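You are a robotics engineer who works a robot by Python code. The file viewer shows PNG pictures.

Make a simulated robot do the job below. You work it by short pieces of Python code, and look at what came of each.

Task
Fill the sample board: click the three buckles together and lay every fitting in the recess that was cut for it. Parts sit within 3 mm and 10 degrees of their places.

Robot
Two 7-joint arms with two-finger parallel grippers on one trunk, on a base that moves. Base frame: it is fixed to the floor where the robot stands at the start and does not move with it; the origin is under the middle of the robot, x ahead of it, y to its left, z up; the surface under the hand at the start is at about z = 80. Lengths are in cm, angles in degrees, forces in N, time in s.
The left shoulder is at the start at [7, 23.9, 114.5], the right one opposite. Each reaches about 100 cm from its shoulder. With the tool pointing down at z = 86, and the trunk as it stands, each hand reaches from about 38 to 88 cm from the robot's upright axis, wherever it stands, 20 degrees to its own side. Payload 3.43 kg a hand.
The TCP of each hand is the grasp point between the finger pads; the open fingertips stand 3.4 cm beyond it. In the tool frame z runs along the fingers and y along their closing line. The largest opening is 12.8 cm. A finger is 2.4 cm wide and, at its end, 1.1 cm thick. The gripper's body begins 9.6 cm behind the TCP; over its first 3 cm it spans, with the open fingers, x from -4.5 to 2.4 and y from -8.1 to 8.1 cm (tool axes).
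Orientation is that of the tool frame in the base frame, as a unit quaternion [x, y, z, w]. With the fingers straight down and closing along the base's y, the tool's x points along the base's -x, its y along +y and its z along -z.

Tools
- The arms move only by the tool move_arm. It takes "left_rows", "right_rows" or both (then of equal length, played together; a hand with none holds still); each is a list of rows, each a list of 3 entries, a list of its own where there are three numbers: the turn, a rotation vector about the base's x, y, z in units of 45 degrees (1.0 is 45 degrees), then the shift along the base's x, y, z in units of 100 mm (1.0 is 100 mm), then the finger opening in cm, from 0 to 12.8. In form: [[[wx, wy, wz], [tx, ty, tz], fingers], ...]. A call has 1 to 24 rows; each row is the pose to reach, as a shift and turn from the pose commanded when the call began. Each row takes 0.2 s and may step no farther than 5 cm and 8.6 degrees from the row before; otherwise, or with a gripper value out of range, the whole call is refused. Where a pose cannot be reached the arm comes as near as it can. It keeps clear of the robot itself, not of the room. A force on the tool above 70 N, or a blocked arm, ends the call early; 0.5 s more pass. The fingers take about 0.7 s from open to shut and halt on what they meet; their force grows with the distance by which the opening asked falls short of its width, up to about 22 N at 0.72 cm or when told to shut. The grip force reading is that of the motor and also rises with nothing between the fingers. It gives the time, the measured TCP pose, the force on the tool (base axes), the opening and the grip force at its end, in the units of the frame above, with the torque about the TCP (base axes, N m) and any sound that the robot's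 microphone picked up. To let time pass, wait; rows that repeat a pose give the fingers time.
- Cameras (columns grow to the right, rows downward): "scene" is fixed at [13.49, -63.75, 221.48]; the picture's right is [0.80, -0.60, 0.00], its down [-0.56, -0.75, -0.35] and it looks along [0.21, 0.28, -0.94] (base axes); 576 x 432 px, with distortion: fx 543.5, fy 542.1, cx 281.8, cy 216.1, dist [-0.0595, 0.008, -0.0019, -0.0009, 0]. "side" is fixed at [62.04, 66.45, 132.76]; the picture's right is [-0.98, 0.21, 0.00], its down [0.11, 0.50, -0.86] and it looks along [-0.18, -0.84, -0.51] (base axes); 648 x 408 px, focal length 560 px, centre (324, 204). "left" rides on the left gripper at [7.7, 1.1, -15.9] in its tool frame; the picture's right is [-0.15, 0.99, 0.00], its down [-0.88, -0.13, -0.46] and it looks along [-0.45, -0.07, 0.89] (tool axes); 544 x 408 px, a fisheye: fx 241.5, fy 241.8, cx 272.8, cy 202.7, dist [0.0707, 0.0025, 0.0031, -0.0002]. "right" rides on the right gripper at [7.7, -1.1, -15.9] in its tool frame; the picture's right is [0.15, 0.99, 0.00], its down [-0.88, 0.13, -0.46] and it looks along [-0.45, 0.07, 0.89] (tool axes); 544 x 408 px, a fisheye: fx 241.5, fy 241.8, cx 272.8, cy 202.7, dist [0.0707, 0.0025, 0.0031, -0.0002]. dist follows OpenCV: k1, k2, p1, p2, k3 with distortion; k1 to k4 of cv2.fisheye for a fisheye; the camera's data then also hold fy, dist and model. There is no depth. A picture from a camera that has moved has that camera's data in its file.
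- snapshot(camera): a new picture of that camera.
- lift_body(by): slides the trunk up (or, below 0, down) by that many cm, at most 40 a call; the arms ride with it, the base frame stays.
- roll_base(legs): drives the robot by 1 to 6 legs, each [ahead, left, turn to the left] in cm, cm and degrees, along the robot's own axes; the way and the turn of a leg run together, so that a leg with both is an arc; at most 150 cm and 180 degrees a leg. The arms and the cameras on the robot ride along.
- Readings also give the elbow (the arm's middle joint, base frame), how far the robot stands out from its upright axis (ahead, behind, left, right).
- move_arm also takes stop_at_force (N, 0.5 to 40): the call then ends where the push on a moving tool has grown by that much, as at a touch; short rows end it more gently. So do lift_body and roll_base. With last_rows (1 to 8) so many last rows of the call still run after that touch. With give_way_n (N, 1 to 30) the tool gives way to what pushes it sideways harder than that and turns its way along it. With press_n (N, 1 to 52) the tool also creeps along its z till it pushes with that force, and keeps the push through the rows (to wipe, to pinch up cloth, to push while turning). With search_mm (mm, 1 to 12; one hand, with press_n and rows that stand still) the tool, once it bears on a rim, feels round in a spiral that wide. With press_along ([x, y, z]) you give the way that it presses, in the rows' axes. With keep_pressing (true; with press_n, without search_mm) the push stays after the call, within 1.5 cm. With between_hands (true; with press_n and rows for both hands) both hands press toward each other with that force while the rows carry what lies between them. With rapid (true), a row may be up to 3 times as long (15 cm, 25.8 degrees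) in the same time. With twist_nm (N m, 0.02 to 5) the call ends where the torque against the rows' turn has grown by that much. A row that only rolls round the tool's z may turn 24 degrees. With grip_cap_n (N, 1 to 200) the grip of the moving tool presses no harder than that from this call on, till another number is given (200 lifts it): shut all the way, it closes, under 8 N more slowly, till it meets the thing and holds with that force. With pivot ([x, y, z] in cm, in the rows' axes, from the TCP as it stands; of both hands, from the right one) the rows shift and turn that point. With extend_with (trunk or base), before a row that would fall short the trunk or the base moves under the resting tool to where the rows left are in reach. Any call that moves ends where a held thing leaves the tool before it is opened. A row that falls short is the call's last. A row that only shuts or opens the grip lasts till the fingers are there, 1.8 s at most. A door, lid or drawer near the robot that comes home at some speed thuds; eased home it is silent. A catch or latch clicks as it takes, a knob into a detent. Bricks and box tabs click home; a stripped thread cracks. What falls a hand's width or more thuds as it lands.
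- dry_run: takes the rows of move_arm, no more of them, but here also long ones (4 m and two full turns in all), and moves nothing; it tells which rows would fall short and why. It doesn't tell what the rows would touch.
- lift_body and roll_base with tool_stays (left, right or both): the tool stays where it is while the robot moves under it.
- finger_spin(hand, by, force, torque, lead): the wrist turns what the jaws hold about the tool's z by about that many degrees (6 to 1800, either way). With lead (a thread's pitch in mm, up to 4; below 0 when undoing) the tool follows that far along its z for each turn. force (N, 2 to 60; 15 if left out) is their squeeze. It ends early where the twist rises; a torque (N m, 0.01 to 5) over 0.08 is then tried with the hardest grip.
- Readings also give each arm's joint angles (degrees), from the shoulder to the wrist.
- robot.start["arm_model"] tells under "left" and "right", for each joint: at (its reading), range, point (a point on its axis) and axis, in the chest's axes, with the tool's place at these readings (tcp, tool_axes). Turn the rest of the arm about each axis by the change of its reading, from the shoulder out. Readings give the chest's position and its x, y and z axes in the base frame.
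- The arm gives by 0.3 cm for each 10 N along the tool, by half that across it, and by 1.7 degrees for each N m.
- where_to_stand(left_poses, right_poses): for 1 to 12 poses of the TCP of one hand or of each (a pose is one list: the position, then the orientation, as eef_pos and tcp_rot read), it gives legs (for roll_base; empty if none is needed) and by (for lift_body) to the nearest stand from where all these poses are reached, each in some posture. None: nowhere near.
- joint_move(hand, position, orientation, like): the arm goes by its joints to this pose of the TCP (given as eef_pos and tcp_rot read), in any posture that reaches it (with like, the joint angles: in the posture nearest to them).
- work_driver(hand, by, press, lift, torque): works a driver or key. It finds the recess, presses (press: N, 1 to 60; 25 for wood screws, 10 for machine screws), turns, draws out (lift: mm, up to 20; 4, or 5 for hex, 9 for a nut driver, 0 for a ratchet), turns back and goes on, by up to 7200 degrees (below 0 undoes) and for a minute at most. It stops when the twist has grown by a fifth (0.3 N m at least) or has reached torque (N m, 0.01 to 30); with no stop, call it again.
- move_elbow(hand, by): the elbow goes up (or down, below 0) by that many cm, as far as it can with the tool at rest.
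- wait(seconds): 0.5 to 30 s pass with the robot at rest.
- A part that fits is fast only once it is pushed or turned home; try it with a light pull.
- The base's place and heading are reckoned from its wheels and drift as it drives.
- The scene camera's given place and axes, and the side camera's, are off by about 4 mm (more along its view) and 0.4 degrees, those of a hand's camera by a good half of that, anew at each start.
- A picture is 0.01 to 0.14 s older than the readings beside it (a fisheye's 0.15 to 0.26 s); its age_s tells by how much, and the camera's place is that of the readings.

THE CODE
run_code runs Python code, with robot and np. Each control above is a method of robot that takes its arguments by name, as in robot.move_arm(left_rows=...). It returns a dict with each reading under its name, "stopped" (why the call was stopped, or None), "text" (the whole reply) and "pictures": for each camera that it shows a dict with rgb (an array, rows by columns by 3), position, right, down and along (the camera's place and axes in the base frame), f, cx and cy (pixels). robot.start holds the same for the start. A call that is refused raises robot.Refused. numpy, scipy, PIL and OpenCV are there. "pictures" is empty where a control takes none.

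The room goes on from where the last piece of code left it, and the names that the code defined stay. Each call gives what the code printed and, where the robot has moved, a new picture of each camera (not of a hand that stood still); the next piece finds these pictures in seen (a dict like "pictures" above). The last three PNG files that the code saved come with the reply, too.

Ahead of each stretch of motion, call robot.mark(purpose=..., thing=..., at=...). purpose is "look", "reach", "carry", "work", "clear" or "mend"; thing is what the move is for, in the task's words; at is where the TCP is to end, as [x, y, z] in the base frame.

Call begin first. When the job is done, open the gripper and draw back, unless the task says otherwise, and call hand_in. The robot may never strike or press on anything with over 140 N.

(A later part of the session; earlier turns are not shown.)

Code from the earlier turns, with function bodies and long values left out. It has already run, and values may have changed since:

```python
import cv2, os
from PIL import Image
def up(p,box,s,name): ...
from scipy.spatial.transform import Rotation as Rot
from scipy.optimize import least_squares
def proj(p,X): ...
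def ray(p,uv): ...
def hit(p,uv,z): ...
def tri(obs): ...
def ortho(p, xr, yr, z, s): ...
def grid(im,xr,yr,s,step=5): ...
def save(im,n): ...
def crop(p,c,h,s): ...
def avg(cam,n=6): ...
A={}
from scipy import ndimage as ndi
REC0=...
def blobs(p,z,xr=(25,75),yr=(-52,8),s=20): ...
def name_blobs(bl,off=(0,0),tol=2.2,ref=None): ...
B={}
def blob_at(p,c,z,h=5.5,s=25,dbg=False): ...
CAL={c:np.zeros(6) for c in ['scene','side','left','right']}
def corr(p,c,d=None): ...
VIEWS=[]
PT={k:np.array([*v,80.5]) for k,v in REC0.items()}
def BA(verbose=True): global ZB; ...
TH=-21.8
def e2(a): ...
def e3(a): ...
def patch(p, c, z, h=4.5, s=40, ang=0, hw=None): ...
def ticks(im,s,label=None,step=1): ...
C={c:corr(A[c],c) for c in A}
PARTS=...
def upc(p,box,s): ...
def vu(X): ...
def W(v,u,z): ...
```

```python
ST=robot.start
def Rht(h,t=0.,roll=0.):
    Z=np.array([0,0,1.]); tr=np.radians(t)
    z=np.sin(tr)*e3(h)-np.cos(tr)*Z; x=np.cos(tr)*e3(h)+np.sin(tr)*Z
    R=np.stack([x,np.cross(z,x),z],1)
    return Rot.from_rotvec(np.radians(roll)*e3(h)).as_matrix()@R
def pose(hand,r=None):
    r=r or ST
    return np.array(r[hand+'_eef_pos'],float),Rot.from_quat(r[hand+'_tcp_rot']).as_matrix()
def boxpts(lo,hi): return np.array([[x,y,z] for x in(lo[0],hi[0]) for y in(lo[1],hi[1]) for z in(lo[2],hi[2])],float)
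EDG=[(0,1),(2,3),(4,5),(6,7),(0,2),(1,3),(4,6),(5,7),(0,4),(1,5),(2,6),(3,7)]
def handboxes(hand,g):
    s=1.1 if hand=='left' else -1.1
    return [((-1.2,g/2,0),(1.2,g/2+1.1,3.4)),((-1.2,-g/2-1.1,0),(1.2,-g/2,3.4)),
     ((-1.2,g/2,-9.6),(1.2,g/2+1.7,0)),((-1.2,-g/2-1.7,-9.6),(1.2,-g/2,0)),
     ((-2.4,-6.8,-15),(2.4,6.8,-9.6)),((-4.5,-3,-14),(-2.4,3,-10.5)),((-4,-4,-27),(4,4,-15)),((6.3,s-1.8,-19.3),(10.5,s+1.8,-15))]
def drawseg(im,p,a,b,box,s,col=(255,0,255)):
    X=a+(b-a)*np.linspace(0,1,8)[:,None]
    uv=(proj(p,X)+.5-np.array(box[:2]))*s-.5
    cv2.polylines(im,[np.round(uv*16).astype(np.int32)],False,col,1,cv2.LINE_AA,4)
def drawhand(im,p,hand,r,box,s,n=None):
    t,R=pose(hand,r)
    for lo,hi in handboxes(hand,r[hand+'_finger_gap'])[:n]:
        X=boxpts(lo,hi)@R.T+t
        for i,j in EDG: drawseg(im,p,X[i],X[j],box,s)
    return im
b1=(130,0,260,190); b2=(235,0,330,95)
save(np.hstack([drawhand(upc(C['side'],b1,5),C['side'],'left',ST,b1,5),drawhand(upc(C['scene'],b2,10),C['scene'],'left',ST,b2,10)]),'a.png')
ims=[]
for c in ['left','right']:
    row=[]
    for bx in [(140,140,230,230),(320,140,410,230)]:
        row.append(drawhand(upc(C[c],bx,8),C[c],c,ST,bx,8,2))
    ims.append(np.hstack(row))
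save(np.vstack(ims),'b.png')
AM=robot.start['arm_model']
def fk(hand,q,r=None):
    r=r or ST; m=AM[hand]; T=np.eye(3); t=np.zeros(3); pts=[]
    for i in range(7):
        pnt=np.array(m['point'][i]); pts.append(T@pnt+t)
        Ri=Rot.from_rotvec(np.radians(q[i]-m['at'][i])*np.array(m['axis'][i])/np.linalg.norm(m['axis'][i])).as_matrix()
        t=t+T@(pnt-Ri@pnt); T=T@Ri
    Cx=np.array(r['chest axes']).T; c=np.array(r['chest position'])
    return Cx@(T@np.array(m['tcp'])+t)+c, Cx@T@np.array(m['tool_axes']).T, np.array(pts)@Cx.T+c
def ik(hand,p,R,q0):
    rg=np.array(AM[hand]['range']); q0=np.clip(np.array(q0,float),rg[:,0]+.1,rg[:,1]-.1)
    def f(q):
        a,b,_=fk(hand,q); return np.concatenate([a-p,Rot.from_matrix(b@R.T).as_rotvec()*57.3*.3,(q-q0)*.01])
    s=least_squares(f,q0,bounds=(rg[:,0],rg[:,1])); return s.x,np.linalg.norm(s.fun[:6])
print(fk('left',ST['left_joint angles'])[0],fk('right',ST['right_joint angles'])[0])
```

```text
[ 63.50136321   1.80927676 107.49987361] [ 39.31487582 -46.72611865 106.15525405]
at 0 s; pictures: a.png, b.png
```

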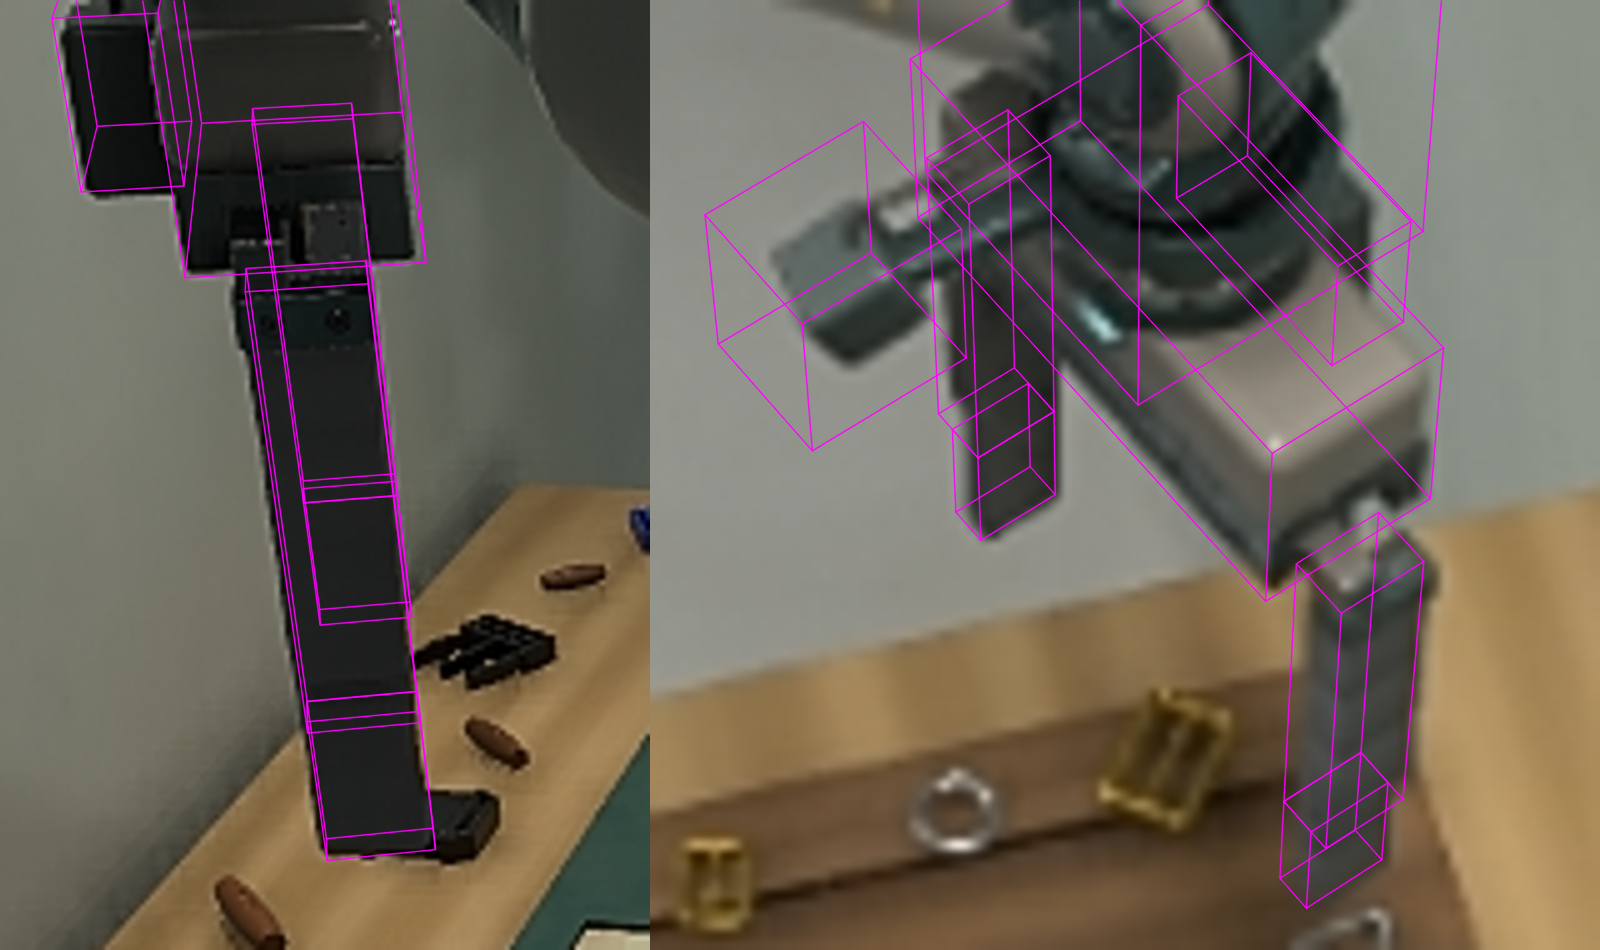

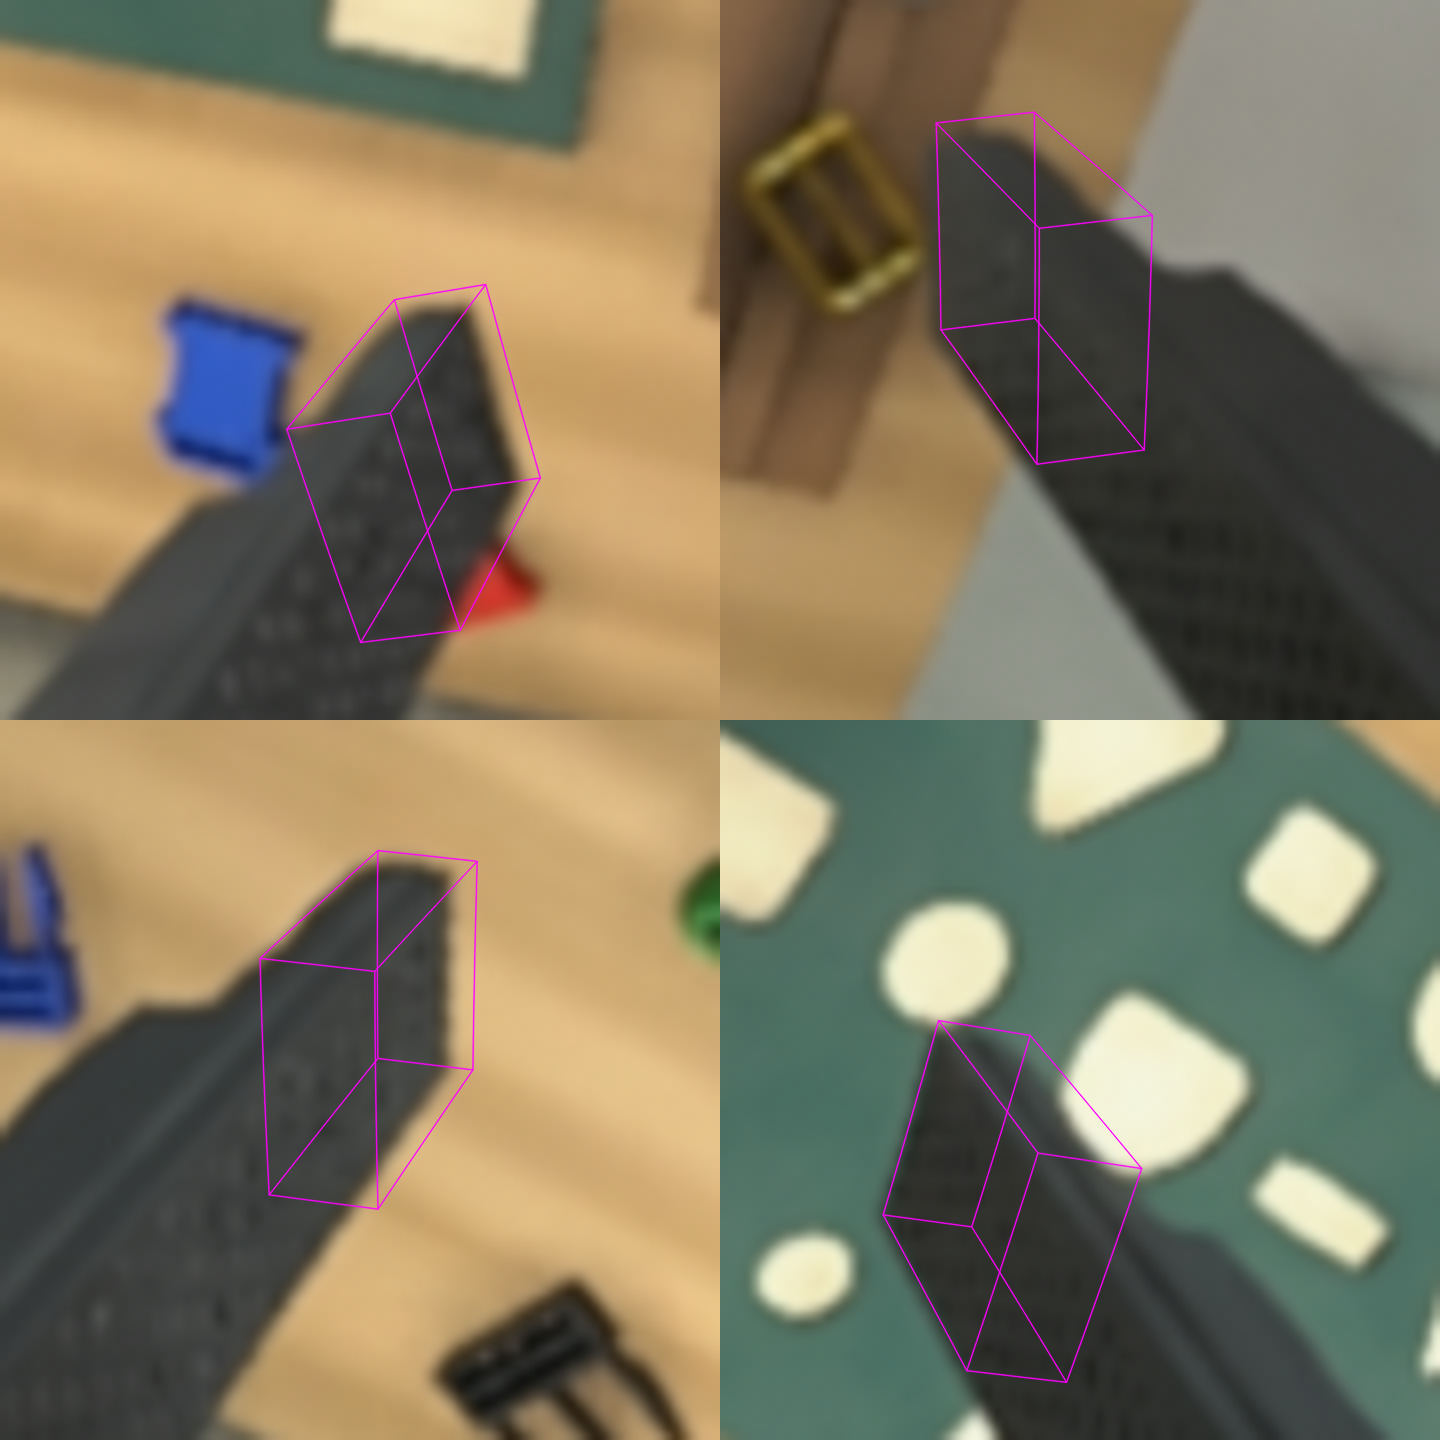

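```python
from scipy.spatial.transform import Slerp
def lum(p): return (p['rgb'].astype(float)@np.array([.5,.4,.1]))
def fedges(g,fp=(0,0,0)):
    # silhouette edges of the pads' inner faces: points, tangents, outward directions (tool frame)
    zt=3.4+fp[0]; hw=1.2+fp[1]; y=g/2+fp[2]; E=[]
    for s in(1,-1):
        if g>4.5:
            for x in np.linspace(-.8,.8,5): E.append(((x,s*y,zt),(1,0,0),(0,-s,0)))
            for z in np.linspace(-3,2.6,7): E.append(((-hw,s*y,z),(0,0,1),(0,-s,0)))
    return [np.array([e[i] for e in E],float) for i in range(3)] if E else None
def finger_obs(p,c,r):
    g=r[c+'_finger_gap']; E=fedges(g)
    if E is None: return None
    q=corr(p,c); t,R=pose(c,r); X,T,O=E; L=lum(p)
    uv=proj(q,X@R.T+t); tg=proj(q,(X+.05*T)@R.T+t)-uv; tg/=np.linalg.norm(tg,axis=1,keepdims=True)
    n=np.stack([-tg[:,1],tg[:,0]],1); n*=np.sign(((proj(q,(X+.05*O)@R.T+t)-uv)*n).sum(1))[:,None]
    ss=np.arange(-7,7.01,.1); out=[]
    for i in range(len(X)):
        pr=np.mean([ndi.map_coordinates(L,(uv[i]+k*tg[i]+ss[:,None]*n[i]).T[::-1],order=3,prefilter=True) for k in(-1,0,1)],0)
        gr=np.gradient(pr,.1); j=25+np.argmax(gr[25:-25])
        lo=pr[j-25]; hi=pr[j+25]
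        if hi-lo<35 or lo>85: continue
        seg=pr[j-25:j+26]; e=ss[j+25]-((seg-lo)/(hi-lo)).clip(0,1)[1:].sum()*.1+.05
        out.append((i,uv[i]+e*n[i],n[i]))
    return dict(g=g,t=t,R=R,i=np.array([o[0] for o in out]),uv=np.array([o[1] for o in out]),n=np.array([o[2] for o in out])) if out else None
FP=np.zeros(4)
def BA(verbose=True):
    global ZB,FP
    cams=list(CAL); rn=list(REC0)
    other=sorted({k for v in VIEWS for k in v['obs']}-set(rn))
    hv=[i for i,v in enumerate(VIEWS) if v['cam'] in('left','right')]
    x0=np.concatenate([np.concatenate([CAL[c] for c in cams]),[PT[rn[0]][2]],np.concatenate([PT[k][:2] for k in rn])]+[PT[k] for k in other]+[np.concatenate([VIEWS[i].get('dv',np.zeros(6)) for i in hv]),FP])
    def un(x):
        cal={c:x[6*i:6*i+6] for i,c in enumerate(cams)}; o=25
        pt={k:np.array([x[o+2*i],x[o+2*i+1],x[24]]) for i,k in enumerate(rn)}; o+=2*len(rn)
        for k in other: pt[k]=x[o:o+3]; o+=3
        return cal,pt,{i:x[o+6*j:o+6*j+6] for j,i in enumerate(hv)},x[-4:]
    def f(x,det=False):
        cal,pt,pv,fp=un(x); res=[]; D=[]; F=[]
        for i,v in enumerate(VIEWS):
            ks=list(v['obs']); e=None
            if ks:
                q=corr(v['p'],v['cam'],cal[v['cam']]+pv.get(i,0))
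                e=proj(q,np.array([pt[k] for k in ks]))-np.array([v['obs'][k][0] for k in ks])
                res.append((e/np.array([v['obs'][k][1] for k in ks])[:,None]).ravel())
            D.append(e); fo=v.get('fo')
            if fo:
                q=corr(v['p'],v['cam'],cal[v['cam']]); X=fedges(fo['g'],fp)[0][fo['i']]
                e=((proj(q,X@fo['R'].T+fo['t'])-fo['uv'])*fo['n']).sum(1)+fp[3]; res.append(e/.4); F.append(round(float(np.sqrt((e**2).mean())),2))
        if det: return D,F
        for c in cams:
            sg=np.array([.4,.4,.9,.4,.4,.4]) if c in('scene','side') else np.array([.2,.2,.3,.22,.22,.22])
            res.append(cal[c]/sg)
        for i in hv: res.append(pv[i]/np.array([.03,.03,.03,.06,.06,.06]))
        res.append(fp/np.array([.04,.03,.06,.2]))
        return np.concatenate(res)
    s=least_squares(f,x0,loss='soft_l1',f_scale=2)
    cal,pt,pv,FP=un(s.x); CAL.update(cal); PT.update(pt); ZB=s.x[24]
    for i in hv: VIEWS[i]['dv']=pv[i]
    sd=np.sqrt(np.diag(np.linalg.inv(s.jac.T@s.jac)))
    if verbose:
        for i,c in enumerate(cams): print(c,np.round(CAL[c],2),'+-',np.round(sd[6*i:6*i+6],2))
        print('z',round(ZB,3),round(sd[24],3),'xy sd',np.round(sd[25:27],3),'FP',np.round(FP,2))
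        D,F=f(s.x,True)
        print([ (v['cam'][0],len(e),round(float(np.sqrt((e**2).mean())),2)) for v,e in zip(VIEWS,D) if e is not None],F)
for v in VIEWS:
    if v['cam'] in('left','right'): v['fo']=finger_obs(v['p'],v['cam'],ST); print(len(v['fo']['i']))
BA()

CMD={h:[*pose(h),12.8] for h in('left','right')}
def dense(hand,wps,n=160):
    # wps: (pos,R,gap); corners are rounded
    K=[tuple(CMD[hand])]+[tuple(w) for w in wps]
    Ps=np.array([k[0] for k in K],float); Rs=Rot.from_matrix(np.array([k[1] for k in K])); Gs=np.array([k[2] for k in K],float)
    L=[max(np.linalg.norm(Ps[i+1]-Ps[i])/4.,np.degrees((Rs[i+1]*Rs[i].inv()).magnitude())/8.4,abs(Gs[i+1]-Gs[i])/4,1e-3) for i in range(len(K)-1)]
    S=np.concatenate([[0],np.cumsum(L)]); s=np.linspace(0,S[-1],n)
    Pd=np.stack([np.interp(s,S,Ps[:,j]) for j in range(3)],1); Q=Slerp(S,Rs)(np.clip(s,0,S[-1])).as_quat(); G=np.interp(s,S,Gs)
    for i in range(1,n):
        if Q[i]@Q[i-1]<0: Q[i]=-Q[i]
    if len(K)>2:
        sg=min(min(L)*.3,1.0)/S[-1]*n
        def sm(Y):
            m=int(4*sg)+2; m=min(m,n-1); Z=np.concatenate([2*Y[0]-Y[m:0:-1],Y,2*Y[-1]-Y[-2:-m-2:-1]])
            return ndi.gaussian_filter1d(Z,max(sg,.01),axis=0,mode='nearest')[m:m+n]
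        Pd=sm(Pd); Q=sm(Q)
    return Pd,Rot.from_quat(Q),G,S[-1]
def plan(hand,wps,N):
    Pd,Rd,G,L=dense(hand,wps); n=len(Pd)
    # ease in and out as far as the row limit leaves room
    ramp=np.clip((N-L*1.0)/1.0,0,N/2.)
    tt=(np.arange(N*20)+.5)/20; vv=np.clip(np.minimum(tt,N-tt)/max(ramp,1e-6),0,1); cs=np.cumsum(vv); u=cs[19::20]/cs[-1]*(n-1)
    u[-1]=n-1
    P_=np.stack([np.interp(u,np.arange(n),Pd[:,j]) for j in range(3)],1); R_=Slerp(np.arange(n),Rd)(u).as_matrix(); G_=np.interp(u,np.arange(n),G)
    P_[-1]=wps[-1][0]; R_[-1]=wps[-1][1]
    return [(P_[i],R_[i],G_[i]) for i in range(N)]
def torows(hand,seq):
    p0,R0,_=CMD[hand]; rows=[]; prev=np.zeros(3)
    for p,R,g in seq:
        w=Rot.from_matrix(R@R0.T).as_rotvec(); a=np.linalg.norm(w)
        if a>1e-6:
            w2=w*(1-2*np.pi/a)
            if np.linalg.norm(w2-prev)<np.linalg.norm(w-prev): w=w2
        prev=w
        rows.append([[float(v) for v in np.degrees(w)/45],[float(v) for v in (np.array(p)-p0)/10],float(np.clip(g,0,12.8))])
    return rows
def handpts(hand,p,R,g,dens=False):
    out=[]
    for lo,hi in handboxes(hand,g):
        if dens:
            ax=[np.linspace(lo[j],hi[j],max(2,int((hi[j]-lo[j])/.6)+1)) for j in range(3)]
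            out.append(np.stack(np.meshgrid(*ax),-1).reshape(-1,3))
        else: out.append(boxpts(lo,hi))
    return np.concatenate(out)@R.T+p
def handdist(a,b,skip=0):
    X=(handpts('left',*a,True)-b[0])@b[1]
    return min(np.linalg.norm(np.maximum(np.maximum(np.array(lo)-X,X-np.array(hi)),0),axis=1).min() for lo,hi in handboxes('right',b[2]))
def seqs(L=None,R=None,N=None,slow=1.0):
    wp={'left':L,'right':R}
    if N is None:
        Lm=max(dense(h,w)[3] for h,w in wp.items() if w)
        N=int(min(24,max(3,np.ceil((Lm*1.1+2.5)*slow))))
        assert Lm<=24.3,Lm
    return {h:plan(h,w,N) for h,w in wp.items() if w}
def check(S,dry=True):
    N=len(next(iter(S.values())))
    for h,s in S.items():
        X=[handpts(h,*k) for k in s]
        print(h,'rows',N,'max v %.1f'%max(vu(x)[:,0].max() for x in X),'min z %.2f'%min(x[:,2].min() for x in X),end=' | ')
    full={h:S.get(h,[tuple(CMD[h])]*N) for h in CMD}
    print('hands apart %.1f'%min(handdist(a,b) for a,b in zip(full['left'],full['right'])))
    if dry:
        r=robot.dry_run(**{h+'_rows':torows(h,s) for h,s in S.items()}); print(r['text'])
def show(r):
    for h in('left','right'):
        p,R=pose(h,r); dp=p-CMD[h][0]; dr=np.degrees(Rot.from_matrix(R@CMD[h][1].T).as_rotvec())
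        print(h,np.round(p,2),'err',np.round(dp,2),np.round(dr,2),'gap',r[h+'_finger_gap'],'grip',r[h+'_finger_force'],'F',r[h+'_contact_force'],'T',r[h+'_ft_torque'],'q',np.round(r[h+'_joint angles']).astype(int),'elb',np.round(r[h+'_elbow']).astype(int))
    extra=[l for l in r['text'].split('\n') if not l.startswith(('left_','right_','trunk','robot x','stands','chest'))]
    print('stopped:',r['stopped'],'|',' / '.join(extra))
def run(S,**kw):
    global ST
    r=robot.move_arm(**{h+'_rows':torows(h,s) for h,s in S.items()},**kw); ST=r
    for h,s in S.items():
        CMD[h]=list(s[-1])
        if r['stopped']: CMD[h][0],CMD[h][1]=pose(h,r)
    show(r); return r
def tcp_from(pt,R,loc): return np.array(pt,float)-R@np.array(loc,float)
ZT=80.2
for hand,chain in [('left',[((66,-6,102),Rht(255,15)),((69,-13,96),Rht(330,35)),((72,-17,88),Rht(11,50)),((74.6,-16.3,83.5),Rht(11,50)),((55,-20,89),Rht(-70,50)),((53,-25.3,84.5),Rht(-21.8,50))]),
                   ('right',[((39.6,-70.5,92),Rht(93,5)),((39.6,-70.5,83.7),Rht(93,5)),((50,-45,92),Rht(100,5)),((57,-26,89),Rht(110,5))])]:
    q=ST[hand+'_joint angles']
    for p_,R_ in chain:
        q,e=ik(hand,np.array(p_),R_,q); print(hand,p_,np.round(q),round(e,2),np.round(fk(hand,q)[2][3]))
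S=seqs(L=[((66,-6,102),Rht(255,15),9),((69.5,-14,95),Rht(335,38),5.5)],R=[((39.6,-69.5,94),Rht(93,5),5.5)])
check(S)
```

```text
20
24
scene [-0.01  0.24 -0.07 -0.8  -0.08 -0.09] +- [0.36 0.4  0.32 0.15 0.14 0.13]
side [-0.01  0.35 -0.45  0.04 -0.08  0.3 ] +- [0.24 0.24 0.31 0.12 0.13 0.15]
left [ 0.   -0.07 -0.11 -0.03  0.31 -0.04] +- [0.05 0.06 0.16 0.14 0.14 0.11]
right [ 0.21 -0.    0.31 -0.01  0.14  0.26] +- [0.04 0.06 0.15 0.15 0.12 0.09]
z 80.72 0.182 xy sd [0.106 0.064] FP [-0.01  0.    0.03 -0.06]
[('s', 13, 0.02), ('s', 17, 0.07), ('l', 16, 0.06), ('r', 13, 0.06)] [0.31, 0.11]
left (66, -6, 102) [ 93.   9. -79.  72. -80.  91. -41.] 0.03 [ 50.  28. 118.]
left (69, -13, 96) [  76.    5.  -69.   91. -131.   86.   47.] 0.05 [ 49.  25. 105.]
left (72, -17, 88) [  70.  -11.  -80.   73. -163.   96.   86.] 0.02 [ 46.  12. 101.]
left (74.6, -16.3, 83.5) [  68.  -12.  -83.   65. -164.   88.   87.] 0.0 [ 46.  12. 100.]
left (55, -20, 89) [  79.   14.  -93.  108. -130.   44.   38.] 0.06 [ 49.  31. 106.]
left (53, -25.3, 84.5) [  66.   -9.  -93.  102. -163.   93.   85.] 0.04 [45. 14. 98.]
right (39.6, -70.5, 92) [   2.  111.  -28.   91.  -62.   67. -104.] 0.03 [ 10. -65. 128.]
right (39.6, -70.5, 83.7) [  -4.  103.  -26.   90.  -69.   62. -102.] 0.01 [ 10. -66. 123.]
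right (50, -45, 92) [-33. 132.   5. 111. -57.  47. -79.] 0.02 [ 26. -56. 137.]
right (57, -26, 89) [-54. 147.  30. 108. -60.  46. -64.] 0.02 [ 39. -46. 134.]
left rows 24 max v 73.0 min z 91.58 | right rows 24 max v 70.3 min z 90.51 | hands apart 38.9
every row is in reach
at 0 s; pictures: scene, side
```

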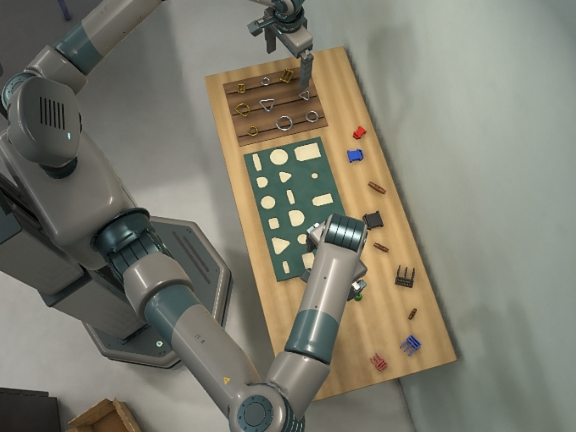

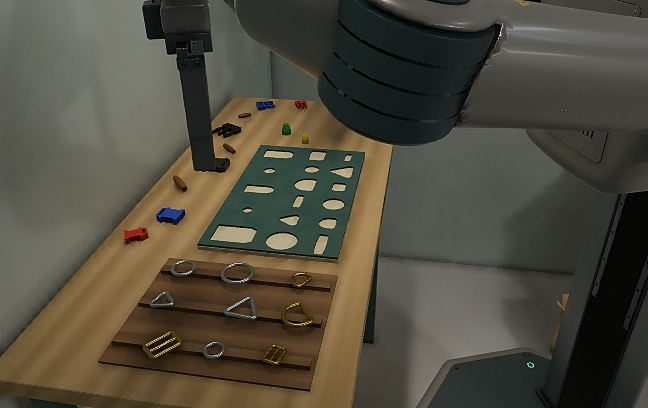

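```python
def dry(hand,chain):
    r=robot.dry_run(**{hand+'_rows':torows(hand,[(np.array(p,float),R,g) for p,R,g in chain])}); print(hand,r['text']); return r
r=dry('left',[((66,-6,102),Rht(255,15),9),((69.5,-14,95),Rht(335,38),5.5),((72,-17,88),Rht(11,50),5),((74.6,-16.3,83.5),Rht(11,50),5),((68,-17,89),Rht(-10,50),3),((55,-20,89),Rht(-70,50),3),((53,-25.3,84.5),Rht(-21.8,50),3),((53,-27,90),Rht(-21.8,50),6),((60,-38,83.5),Rht(-21.8,50),6)])
print({k:v for k,v in r.items() if k!='text'})
r=dry('right',[((39.6,-70.5,92),Rht(93,5),5),((39.6,-70.5,83.7),Rht(93,5),5),((50,-45,92),Rht(100,5),3),((57,-26,89),Rht(110,5),3),((57,-45,92),Rht(70,8),3),((58.4,-57.5,83.7),Rht(38,10),6),((57,-45,92),Rht(70,8),3),((57,-26,89),Rht(110,10),3)])
r=dry('right',[((71.7,-21,92),Rht(153,0),5),((71.7,-21,83.7),Rht(153,0),5),((69,-21,85),Rht(75,0),5),((67,-20,83.7),Rht(0,0),5),((60,-45,92),Rht(0,0),5),((50,-71.3,83.7),Rht(5,8),5),((57,-26,89),Rht(-70,8),3)])
```

```text
left left hand would fall short: row 9 (row 9: joint 2, 5 at its end (1 is at the shoulder); short by 1.4 cm and 0.0 degrees; no clear posture reaches the last pose from here; it does with the base -7.1 cm ahead and -7.1 to the left; it does with the tool turned by [-10.0, -7.0, -8.0] degrees about the base axes; with extend_with the robot looks for a place from which the rows are in reach)
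{'stopped': None, 'left hand would fall short': 'row 9 (row 9: joint 2, 5 at its end (1 is at the shoulder); short by 1.4 cm and 0.0 degrees; no clear posture reaches the last pose from here; it does with the base -7.1 cm ahead and -7.1 to the left; it does with the tool turned by [-10.0, -7.0, -8.0] degrees about the base axes; with extend_with the robot looks for a place from which the rows are in reach)', 'pictures': {}}
right every row is in reach
right right hand would fall short: row 1, 2, 3, 4, 5 (row 1: joint 1, 2 at its end (1 is at the shoulder); short by 6.2 cm and 4.0 degrees; another posture of the arm reaches the last pose; with extend_with the robot looks for a place from which the rows are in reach)
at 0 s; pictures: scene, side
```

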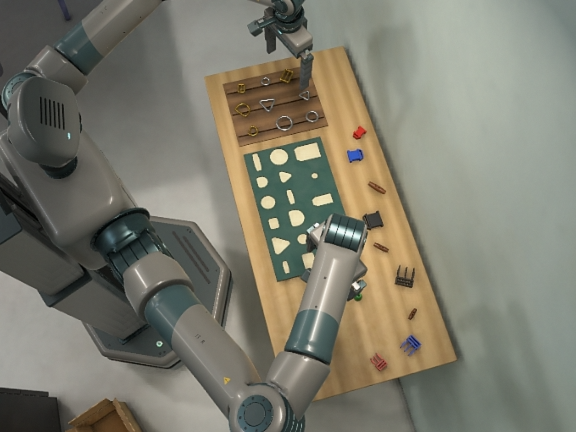

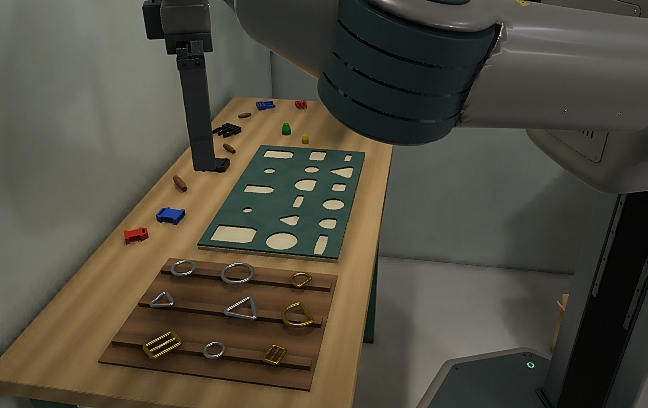

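```python
def chest_for(dv,du,head,dz=0):
    Rz=Rot.from_euler('z',head,degrees=True).as_matrix()
    return {'chest axes':(Rz@np.array(robot.start['chest axes']).T).T,'chest position':Rz@np.array([.42,0,114.5+dz])+W(dv,du,0)}
def margin(hand,p,R,rr,seeds):
    rg=np.array(AM[hand]['range']); best=None
    for q0 in seeds:
        def f(q):
            a,b,pts=fk(hand,q,rr); m=np.minimum(q-rg[:,0],rg[:,1]-q)
            return np.concatenate([a-p,Rot.from_matrix(b@R.T).as_rotvec()*57.3*.3,np.maximum(45-m,0)**2*.0004])
        s=least_squares(f,q0,bounds=(rg[:,0]-30,rg[:,1]+30),max_nfev=40)
        m=np.minimum(s.x-rg[:,0],rg[:,1]-s.x); e=np.linalg.norm(s.fun[:6]); sc=m.min()-e*20
        if best is None or sc>best[0]: best=(sc,s.x,int(np.argmin(m))+1,e)
    return best
KP={'left':{'redF':((74.6,-16.3,83.5),Rht(11,50)),'blackF':((60,-38,83.5),Rht(-21.8,50)),'bkM':((46.5,-39.3,84.3),Rht(-21.8,55)),'bkL':((57.5,-10.6,84.3),Rht(-21.8,50)),'slL':((41.8,-38,84.5),Rht(-21.8,0)),'triL':((38,-29.6,84.5),Rht(68,0)),'trayfar':((72,12,85),Rht(-30,0)),'togLr':((47.7,-6,84.5),Rht(68,0))},
    'right':{'redM':((39.6,-70.5,83.7),Rht(93,5)),'blackM':((58.4,-57.5,83.7),Rht(38,10)),'blueM':((50,-71.3,83.7),Rht(5,8)),'blueF':((71.7,-21,83.7),Rht(153,0)),'asm':((57,-26,89),Rht(100,5)),'togLr':((47.7,-6,84.5),Rht(68,0)),'togSr':((35.8,-35.6,84.5),Rht(68,0))}}
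seeds={'left':[np.array([70,10,-70,80,-100,70,30.])],'right':[np.array([50,50,50,80,80,70,0.]),np.array([40,50,-50,80,-80,70,-60.])]}
import time; t0=time.time()
for st in [(0,0,0,0),(0,0,-21.8,0),(0,-5,-21.8,0),(0,-5,-21.8,8)]:
    rr=chest_for(*st); print(st)
    for h in KP:
        print('  ',h,[(k,)+tuple((int(b[0]),b[2])) for k,(p_,R_) in KP[h].items() for b in [margin(h,np.array(p_),R_,rr,seeds[h])]])
print(time.time()-t0)
for h in KP:
    ps=[[*map(float,p_),*map(float,Rot.from_matrix(R_).as_quat())] for p_,R_ in KP[h].values()]
    print(robot.where_to_stand(**{h+'_poses':ps})['text'])
```

```text
(0, 0, 0, 0)
   left [('redF', 8, 2), ('blackF', -5, 2), ('bkM', -11, 2), ('bkL', 9, 5), ('slL', -17, 2), ('triL', -3, 2), ('trayfar', 38, 6), ('togLr', 4, 7)]
   right [('redM', 46, 2), ('blackM', 41, 6), ('blueM', 40, 6), ('blueF', 39, 6), ('asm', 35, 4), ('togLr', 24, 4), ('togSr', 0, 4)]
(0, 0, -21.8, 0)
   left [('redF', 28, 3), ('blackF', 18, 2), ('bkM', 7, 2), ('bkL', 5, 5), ('slL', 12, 2), ('triL', -14, 7), ('trayfar', 38, 6), ('togLr', -9, 7)]
   right [('redM', 37, 6), ('blackM', 41, 6), ('blueM', 40, 6), ('blueF', 14, 2), ('asm', 40, 6), ('togLr', 23, 2), ('togSr', 15, 4)]
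(0, -5, -21.8, 0)
   left [('redF', 26, 5), ('blackF', 20, 5), ('bkM', 11, 2), ('bkL', 0, 5), ('slL', 19, 2), ('triL', -16, 7), ('trayfar', 37, 6), ('togLr', -4, 7)]
   right [('redM', 38, 6), ('blackM', 42, 6), ('blueM', 43, 6), ('blueF', 0, 2), ('asm', 35, 2), ('togLr', 17, 2), ('togSr', 16, 4)]
(0, -5, -21.8, 8)
   left [('redF', 21, 5), ('blackF', 14, 5), ('bkM', 10, 2), ('bkL', -9, 5), ('slL', 19, 2), ('triL', -5, 7), ('trayfar', 43, 6), ('togLr', 3, 7)]
   right [('redM', 41, 6), ('blackM', 43, 6), ('blueM', 41, 6), ('blueF', -11, 2), ('asm', 35, 2), ('togLr', 17, 2), ('togSr', 20, 4)]
7.876931667327881
legs: [[7.5, -15.0, 0.0]]
by: 0.0
legs: []
by: 0.0
at 0 s; pictures: scene, side
```

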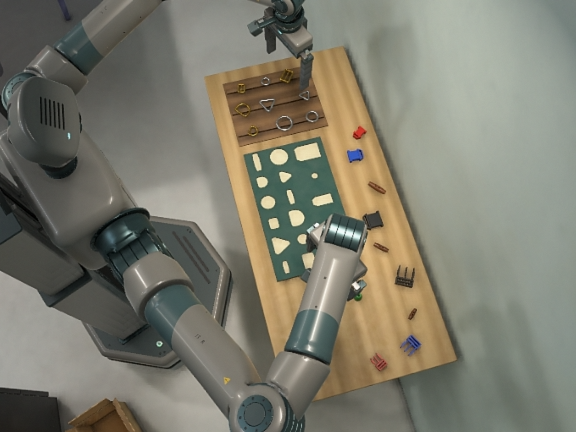

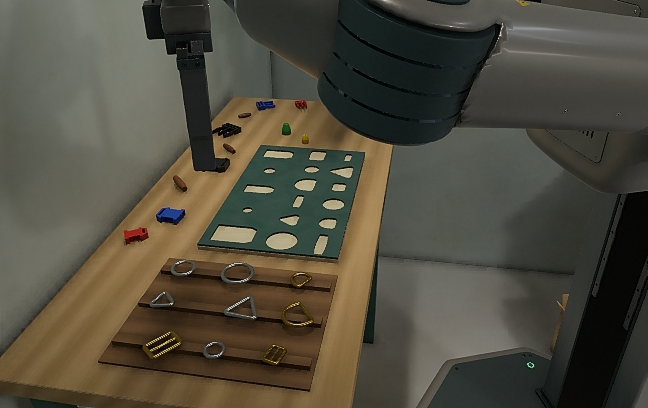

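```python
KP['left']['triL']=((38,-29.6,84.5),Rht(-112,0)); KP['left']['togLr']=((47.7,-6,84.5),Rht(-112,0))
KP['left']['blueF']=((71.7,-21,83.7),Rht(153,0)); KP['left']['asm']=((55,-20,89),Rht(-80,50))
for st in [(0,0,-21.8,0),(0,0,-21.8,-6),(0,0,-21.8,-12),(0,-3,-21.8,-8),(-3,-2,-21.8,-8)]:
    rr=chest_for(*st); print(st)
    for h in KP:
        print('  ',h,[(k,)+tuple((int(b[0]),b[2])) for k,(p_,R_) in KP[h].items() for b in [margin(h,np.array(p_),R_,rr,seeds[h])]])
rr=chest_for(0,0,-21.8,-6)
for h in KP:
    for k,(p_,R_) in KP[h].items():
        b=margin(h,np.array(p_),R_,rr,seeds[h]); e=fk(h,b[1],rr)[2][3]; print(h,k,np.round(b[1]),np.round(vu(e)),round(e[2]))
```

```text
(0, 0, -21.8, 0)
   left [('redF', 28, 3), ('blackF', 18, 2), ('bkM', 7, 2), ('bkL', 5, 5), ('slL', 12, 2), ('triL', 21, 2), ('trayfar', 38, 6), ('togLr', 18, 4), ('blueF', 33, 2), ('asm', 22, 4)]
   right [('redM', 37, 6), ('blackM', 41, 6), ('blueM', 40, 6), ('blueF', 14, 2), ('asm', 40, 6), ('togLr', 23, 2), ('togSr', 15, 4)]
(0, 0, -21.8, -6)
   left [('redF', 28, 6), ('blackF', 19, 2), ('bkM', 7, 2), ('bkL', 6, 4), ('slL', 12, 2), ('triL', 21, 2), ('trayfar', 34, 6), ('togLr', 17, 4), ('blueF', 33, 7), ('asm', 20, 4)]
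   right [('redM', 33, 6), ('blackM', 39, 6), ('blueM', 40, 6), ('blueF', 15, 2), ('asm', 39, 6), ('togLr', 23, 2), ('togSr', 14, 4)]
(0, 0, -21.8, -12)
   left [('redF', 28, 6), ('blackF', 20, 2), ('bkM', 8, 2), ('bkL', 5, 4), ('slL', 12, 2), ('triL', 21, 2), ('trayfar', 31, 6), ('togLr', 18, 4), ('blueF', 32, 7), ('asm', 19, 4)]
   right [('redM', 28, 6), ('blackM', 38, 6), ('blueM', 36, 6), ('blueF', 14, 2), ('asm', 37, 6), ('togLr', 23, 2), ('togSr', 15, 4)]
(0, -3, -21.8, -8)
   left [('redF', 28, 6), ('blackF', 23, 2), ('bkM', 11, 2), ('bkL', 4, 4), ('slL', 16, 2), ('triL', 25, 2), ('trayfar', 33, 6), ('togLr', 16, 4), ('blueF', 32, 7), ('asm', 19, 4)]
   right [('redM', 32, 6), ('blackM', 41, 6), ('blueM', 39, 6), ('blueF', 8, 2), ('asm', 37, 2), ('togLr', 19, 2), ('togSr', 15, 4)]
(-3, -2, -21.8, -8)
   left [('redF', 30, 6), ('blackF', 22, 2), ('bkM', 11, 2), ('bkL', 9, 4), ('slL', 14, 2), ('triL', 24, 2), ('trayfar', 33, 6), ('togLr', 22, 4), ('blueF', 26, 7), ('asm', 25, 4)]
   right [('redM', 32, 6), ('blackM', 39, 6), ('blueM', 39, 6), ('blueF', -6, 2), ('asm', 36, 2), ('togLr', 21, 2), ('togSr', 20, 4)]
left redF [  98.   14. -117.   92. -130.   86.  121.] [49. 32.] 113
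left blackF [  93.   -3. -110.   90. -138.   79.  107.] [50. 19.] 110
left bkM [  95.  -14. -111.  100. -138.   94.  122.] [48. 11.] 111
left bkL [ 100.   27. -120.  136. -149.   88.  120.] [46. 41.] 114
left slL [ 94. -10. -96.  79. -85.  84.  88.] [49. 14.] 111
left triL [ 97.  -1. -98. 101. -85.  81.  11.] [50. 20.] 113
left trayfar [ 103.   53. -110.   95.  -83.   80.   31.] [35. 57.] 114
left togLr [ 103.   33. -107.  126.  -86.   76.    1.] [44. 45.] 116
left blueF [  97.   11. -107.   61.  -76.   80. -138.] [49. 29.] 113
left asm [  70.   40.  -73.  123. -120.   56.   26.] [40. 49.] 98
right redM [ 101.   60. -110.   78.  -77.   82.  -99.] [ 31. -59.] 112
right blackM [  94.   39. -100.   67.  -79.   75.  -33.] [ 42. -48.] 110
right blueM [  97.   50. -105.   66.  -80.   75.  -12.] [ 37. -55.] 111
right blueF [  92.   -7. -100.   41.  -81.   85. -128.] [ 49. -15.] 110
right asm [ 105.   18. -107.   88.  -71.   76.  -56.] [ 48. -34.] 118
right togLr [ 97.   1. -98. 103. -85.  80.  11.] [ 50. -21.] 113
right togSr [ 104.   45. -108.  129.  -87.   77.   -8.] [ 39. -52.] 115
at 0 s; pictures: none, as the robot has not moved
```

```python
C={c:corr(A[c],c) for c in A}
print('far wall',vu(hit(C['side'],np.array([[400,260.],[560,272.]]),0)))
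print('box',vu(hit(C['scene'],np.array([[105,400.],[135,420.]]),20)))
rr=chest_for(0,0,-21.8,0)
q0=np.array(ST['right_joint angles'])
for like in ([101,60,-110,78,-77,82,-99],[70,60,-70,78,-95,70,-105]):
    rg=np.array(AM['right']['range'])
    def f(q):
        a,b,_=fk('right',q,rr); return np.concatenate([a-np.array([39.6,-69.5,96]),Rot.from_matrix(b@Rht(93,5).T).as_rotvec()*17,(q-like)*.01])
    q1=least_squares(f,np.array(like,float)).x; print(np.round(q1))
    for s in np.linspace(0,1,9):
        a,b,pts=fk('right',q0+(q1-q0)*s,rr); X=handpts('right',a,b,12.8)
        print(np.round(vu(a),1),round(a[2],1),'maxv %.1f minz %.1f'%(vu(X)[:,0].max(),X[:,2].min()),'elbow',np.round(vu(pts[3])),round(pts[3][2]))
```

```text
far wall [[ 34.51466903 -95.57101595]
 [-26.14405698 -97.91884526]]
box [[-24.02060811 -35.53435538]
 [-14.82462074 -44.86714001]]
[ 107.   60. -109.   80.  -76.   88.  -97.]
[ 39.3 -46.5] 106.1 maxv 43.8 minz 102.7 elbow [ 10. -63.] 131
[ 39.9 -50.4] 103.8 maxv 44.7 minz 99.6 elbow [  8. -65.] 126
[ 41.2 -52.5] 100.4 maxv 46.0 minz 95.4 elbow [  7. -66.] 121
[ 43.6 -52.9] 96.8 maxv 49.3 minz 91.2 elbow [  9. -67.] 116
[ 46.9 -51.8] 93.6 maxv 53.3 minz 88.0 elbow [ 13. -66.] 113
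[ 50.8 -50.1] 91.5 maxv 57.7 minz 86.2 elbow [ 18. -65.] 112
[ 54.9 -48.6] 91.0 maxv 62.5 minz 86.2 elbow [ 23. -64.] 112
[ 58.9 -48.3] 92.3 maxv 67.0 minz 88.2 elbow [ 27. -62.] 116
[ 62.6 -49.8] 96.0 maxv 70.8 minz 92.5 elbow [ 30. -59.] 120
[ 84.  60. -72.  80. -90. 102. -95.]
[ 39.3 -46.5] 106.1 maxv 43.8 minz 102.7 elbow [ 10. -63.] 131
[ 40.4 -50.7] 104.8 maxv 45.0 minz 100.8 elbow [  8. -65.] 126
[ 41.8 -53.7] 102.3 maxv 46.4 minz 97.8 elbow [  8. -66.] 121
[ 43.8 -55.3] 99.4 maxv 49.5 minz 94.5 elbow [  9. -67.] 116
[ 46.7 -55.5] 96.6 maxv 53.1 minz 91.5 elbow [ 12. -66.] 113
[ 50.3 -54.6] 94.4 maxv 57.3 minz 89.4 elbow [ 17. -65.] 110
[ 54.3 -53. ] 93.4 maxv 61.7 minz 88.8 elbow [ 21. -64.] 110
[ 58.5 -51.3] 93.8 maxv 66.3 minz 89.7 elbow [ 26. -62.] 110
[ 62.6 -49.8] 96.0 maxv 70.8 minz 92.5 elbow [ 31. -59.] 113
at 0 s; pictures: none, as the robot has not moved
```

```python
robot.mark(purpose='reach',thing='red buckle halves (square up to the table)',at=[59.8,-22.2,107.2])
r=robot.roll_base(legs=[[0,0,-22.0]]); ST=r
for h in CMD: CMD[h]=[*pose(h,r),12.8]
print(r['text'])
```

```text
time_s: 1.4
left_eef_pos: [59.85, -22.19, 107.16]
left_tcp_rot: [0.189, 0.982, 0.004, 0.0]
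left_contact_force: [0.1, -0.4, 0.1]
left_ft_torque: [0.03, -0.05, -0.01]
left_finger_gap: 12.79
left_finger_force: 0.0
left_joint angles: [99.4, 13.6, -78.7, 80.7, -83.0, 104.8, -111.2]
left_elbow: [56.63, 10.67, 121.97]
right_eef_pos: [19.48, -58.26, 105.92]
right_tcp_rot: [0.189, 0.982, 0.003, 0.0]
right_contact_force: [0.1, 1.2, 1.3]
right_ft_torque: [0.05, -0.01, -0.01]
right_finger_gap: 12.79
right_finger_force: 0.0
right_joint angles: [0.6, 111.3, 9.9, 124.3, -66.6, 86.1, -144.7]
right_elbow: [-14.13, -62.84, 130.57]
trunk travel left (down, up): [-62.5, 31.5]
robot x, y, heading: [0.11, 0.35, -21.8]
stands out: [68.8, 29.9, 38.2, 72.6]
chest position: [0.23, -0.42, 114.42]
chest axes: [[0.9289, -0.3702, -0.0029], [0.3702, 0.9289, 0.0031], [0.0015, -0.0039, 1.0]]
at 1 s; pictures: scene, right, left, side
```

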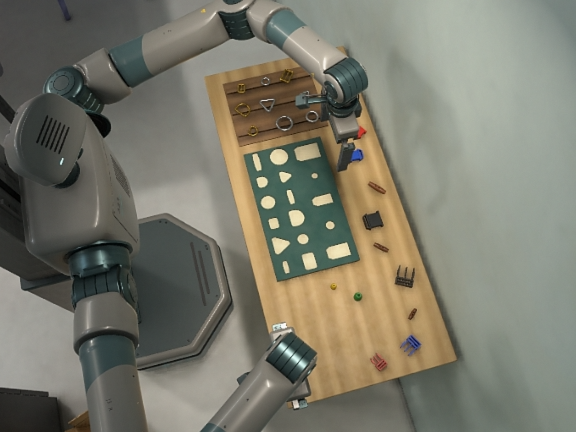

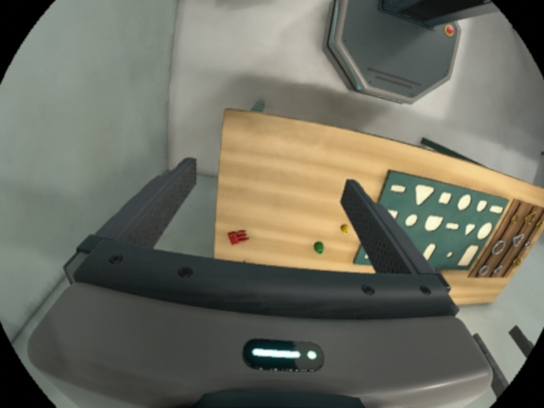

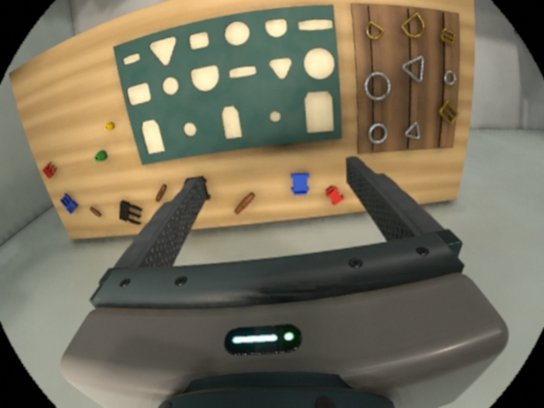

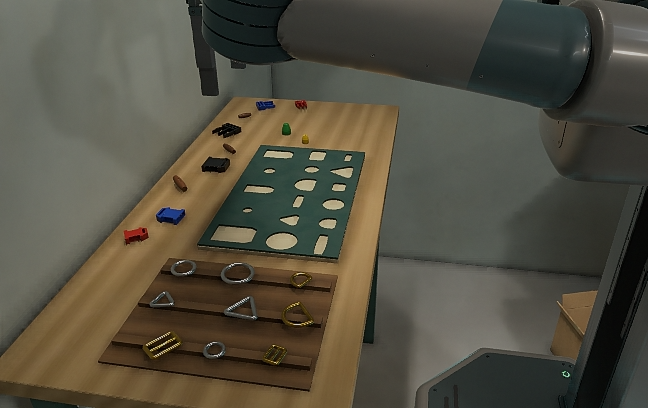

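```python
import inspect
def BA(verbose=True,maxv=14):
    global ZB,FP
    cams=list(CAL); rn=list(REC0)
    VS=[v for v in VIEWS if not v.get('off')]
    other=sorted({k for v in VS for k in v['obs']}-set(rn))
    hv=[i for i,v in enumerate(VS) if v['cam'] in('left','right') and v['obs']]
    x0=np.concatenate([np.concatenate([CAL[c] for c in cams]),[PT[rn[0]][2]],np.concatenate([PT[k][:2] for k in rn])]+[PT[k] for k in other]+[np.concatenate([VS[i].get('dv',np.zeros(6)) for i in hv]),FP])
    for v in VS:
        v['_ks']=list(v['obs']); v['_uv']=np.array([v['obs'][k][0] for k in v['_ks']]); v['_sg']=np.array([v['obs'][k][1] for k in v['_ks']])
        if v.get('fo'):
            fo=v['fo']; X0=fedges(fo['g'])[0][fo['i']]
            fo['_X']=X0@fo['R'].T+fo['t']; fo['_J']=np.stack([(fedges(fo['g'],e)[0][fo['i']]-X0)@fo['R'].T for e in np.eye(3)],-1)
    def un(x):
        cal={c:x[6*i:6*i+6] for i,c in enumerate(cams)}; o=25
        pt={k:np.array([x[o+2*i],x[o+2*i+1],x[24]]) for i,k in enumerate(rn)}; o+=2*len(rn)
        for k in other: pt[k]=x[o:o+3]; o+=3
        return cal,pt,{i:x[o+6*j:o+6*j+6] for j,i in enumerate(hv)},x[-4:]
    def f(x,det=False):
        cal,pt,pv,fp=un(x); res=[]; D=[]; F=[]
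        for i,v in enumerate(VS):
            ks=v['_ks']; e=None
            if ks:
                q=corr(v['p'],v['cam'],cal[v['cam']]+pv.get(i,0))
                e=proj(q,np.array([pt[k] for k in ks]))-v['_uv']
                res.append((e/v['_sg'][:,None]).ravel())
            D.append(e); fo=v.get('fo')
            if fo:
                q=corr(v['p'],v['cam'],cal[v['cam']])
                e=((proj(q,fo['_X']+fo['_J']@fp[:3])-fo['uv'])*fo['n']).sum(1)+fp[3]; res.append(e/.6); F.append(round(float(np.sqrt((e**2).mean())),2))
        if det: return D,F
        for c in cams:
            sg=np.array([.5,.5,.9,.4,.4,.4]) if c in('scene','side') else np.array([.2,.2,.3,.22,.22,.22])
            res.append(cal[c]/sg)
        for i in hv: res.append(pv[i]/np.array([.03,.03,.03,.06,.06,.06])/VS[i].get('sg',1))
        res.append(fp/np.array([.04,.03,.06,.2]))
        return np.concatenate(res)
    s=least_squares(f,x0,loss='soft_l1',f_scale=2,max_nfev=15)
    cal,pt,pv,FP=un(s.x); CAL.update(cal); PT.update(pt); ZB=s.x[24]
    for i in hv: VS[i]['dv']=pv[i]
    sd=np.sqrt(np.diag(np.linalg.inv(s.jac.T@s.jac)))
    if verbose:
        for i,c in enumerate(cams): print(c,np.round(CAL[c],2),'+-',np.round(sd[6*i:6*i+6],2))
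        print('z',round(ZB,3),round(sd[24],3),'xy sd',np.round(sd[25:27],3),'FP',np.round(FP,2))
        D,F=f(s.x,True)
        print([ (v['cam'][0],len(e),round(float(np.sqrt((e**2).mean())),2)) for v,e in zip(VS,D) if e is not None],F)
        print('dv',[np.round(VS[i]['dv'],2).tolist() for i in hv[-4:]])
FILLED=set()
AREA={k:B['left'][k]['area'] for k in REC0}
def shot(c,n=3):
    ps=[robot.snapshot(camera=c)['pictures'][c] for i in range(n)]
    p=dict(ps[-1]); p['rgb']=np.clip(np.mean([q['rgb'].astype(float) for q in ps],0)+.5,0,255).astype(np.uint8)
    return p
RAW={}
def addview(c,fit=True):
    p=shot(c); q=corr(p,c); obs={}; RAW[c]=p
    for k in REC0:
        if k in FILLED: continue
        uv=proj(q,PT[k]); d=PT[k]-q['position']
        if not(15<uv[0]<p['rgb'].shape[1]-15 and 15<uv[1]<p['rgb'].shape[0]-15) or d@q['along']<0: continue
        if -d[2]/np.linalg.norm(d)<.5 and c!='side': continue
        b=blob_at(q,PT[k],ZB)
        if b and b['gfr']>.93 and (c=='side' or .88<b['area']/AREA[k]<1.14) and np.linalg.norm(b['X']-PT[k])<.8: obs[k]=(b['uv'],{'scene':.12,'side':.35}.get(c,.25))
    v=dict(cam=c,p=p,obs=obs)
    if c in('left','right'): v['fo']=finger_obs(p,c,ST); v['st']={k:x for k,x in ST.items() if k!='pictures'}
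    VIEWS.append(v); print(c,'recesses',list(obs),'finger pts',len(v['fo']['i']) if v.get('fo') else 0); return v
for v in VIEWS:
    if v['cam'] in('left','right'): v['sg']=6
    else: v['off']=True
V1={c:addview(c) for c in ['scene','side','left','right']}
BA()
def cam(v): return corr(v['p'],v['cam'],CAL[v['cam']]+v.get('dv',0))
for k in REC0: print(k,np.round(PT[k],2),np.round(vu(PT[k]),2))
save(np.vstack([np.hstack([ticks(patch(cam(V1[c]),PARTS[k],81.2,4,32),32,k+' '+c) for k in PARTS]) for c in ['scene','left','side']]),'b.png')
```

```text
scene recesses ['bkL', 'bellS', 'bkS', 'bellL', 'bkM', 'oL', 'triS', 'togM', 'dL', 'oS', 'slL', 'dS', 'oM', 'slS', 'triL', 'togS'] finger pts 0
side recesses ['bkL', 'bellL', 'oL', 'triS', 'togM', 'dL', 'slL', 'togL', 'dS', 'oM', 'togS'] finger pts 0
left recesses [] finger pts 23
right recesses ['oM', 'slS', 'triL', 'togS'] finger pts 24
scene [-0.1   0.42 -0.98 -0.86 -0.03  0.05] +- [0.43 0.49 0.42 0.19 0.17 0.17]
side [-0.14  0.41 -0.78  0.02  0.04  0.38] +- [0.32 0.32 0.47 0.15 0.17 0.21]
left [-0.   -0.02 -0.18 -0.09  0.08 -0.12] +- [0.07 0.07 0.17 0.19 0.17 0.15]
right [ 0.13 -0.04  0.13 -0.29  0.19  0.01] +- [0.06 0.07 0.17 0.21 0.14 0.11]
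z 80.477 0.238 xy sd [0.187 0.149] FP [ 0.01  0.    0.09 -0.11]
[('l', 16, 0.07), ('r', 13, 0.07), ('s', 16, 0.02), ('s', 11, 0.06), ('r', 4, 0.2)] [1.28, 0.64, 2.32, 1.16]
dv [[-0.05, -0.07, 0.11, 0.04, 0.11, 0.07], [-0.13, -0.21, -0.05, 0.31, -0.24, 0.35], [0.01, 0.01, -0.0, -0.02, 0.03, -0.02]]
bkL [ 61.1  -12.02  80.48] [61.19 11.53]
bellS [ 58.19 -19.17  80.48] [61.15  3.82]
bkS [ 55.39 -26.37  80.48] [61.22 -3.92]
bellL [ 52.42 -33.5   80.48] [ 61.11 -11.64]
bkM [ 49.6  -40.71  80.48] [ 61.17 -19.38]
oL [53.63 -8.29 80.48] [52.87 12.22]
triS [ 51.19 -14.24  80.48] [52.82  5.79]
togM [ 48.81 -20.24  80.48] [52.84 -0.67]
dL [ 46.32 -26.17  80.48] [52.72 -7.09]
oS [ 43.99 -32.18  80.48] [ 52.8  -13.54]
slL [ 41.58 -38.16  80.48] [ 52.78 -19.99]
togL [47.57 -5.83 80.48] [46.33 12.25]
dS [ 45.07 -11.75  80.48] [46.21  5.82]
oM [ 42.75 -17.78  80.48] [46.3  -0.63]
slS [ 40.33 -23.75  80.48] [46.27 -7.08]
triL [ 37.89 -29.72  80.48] [ 46.21 -13.52]
togS [ 35.51 -35.71  80.48] [ 46.23 -19.97]
at 1 s; pictures: b.png
```

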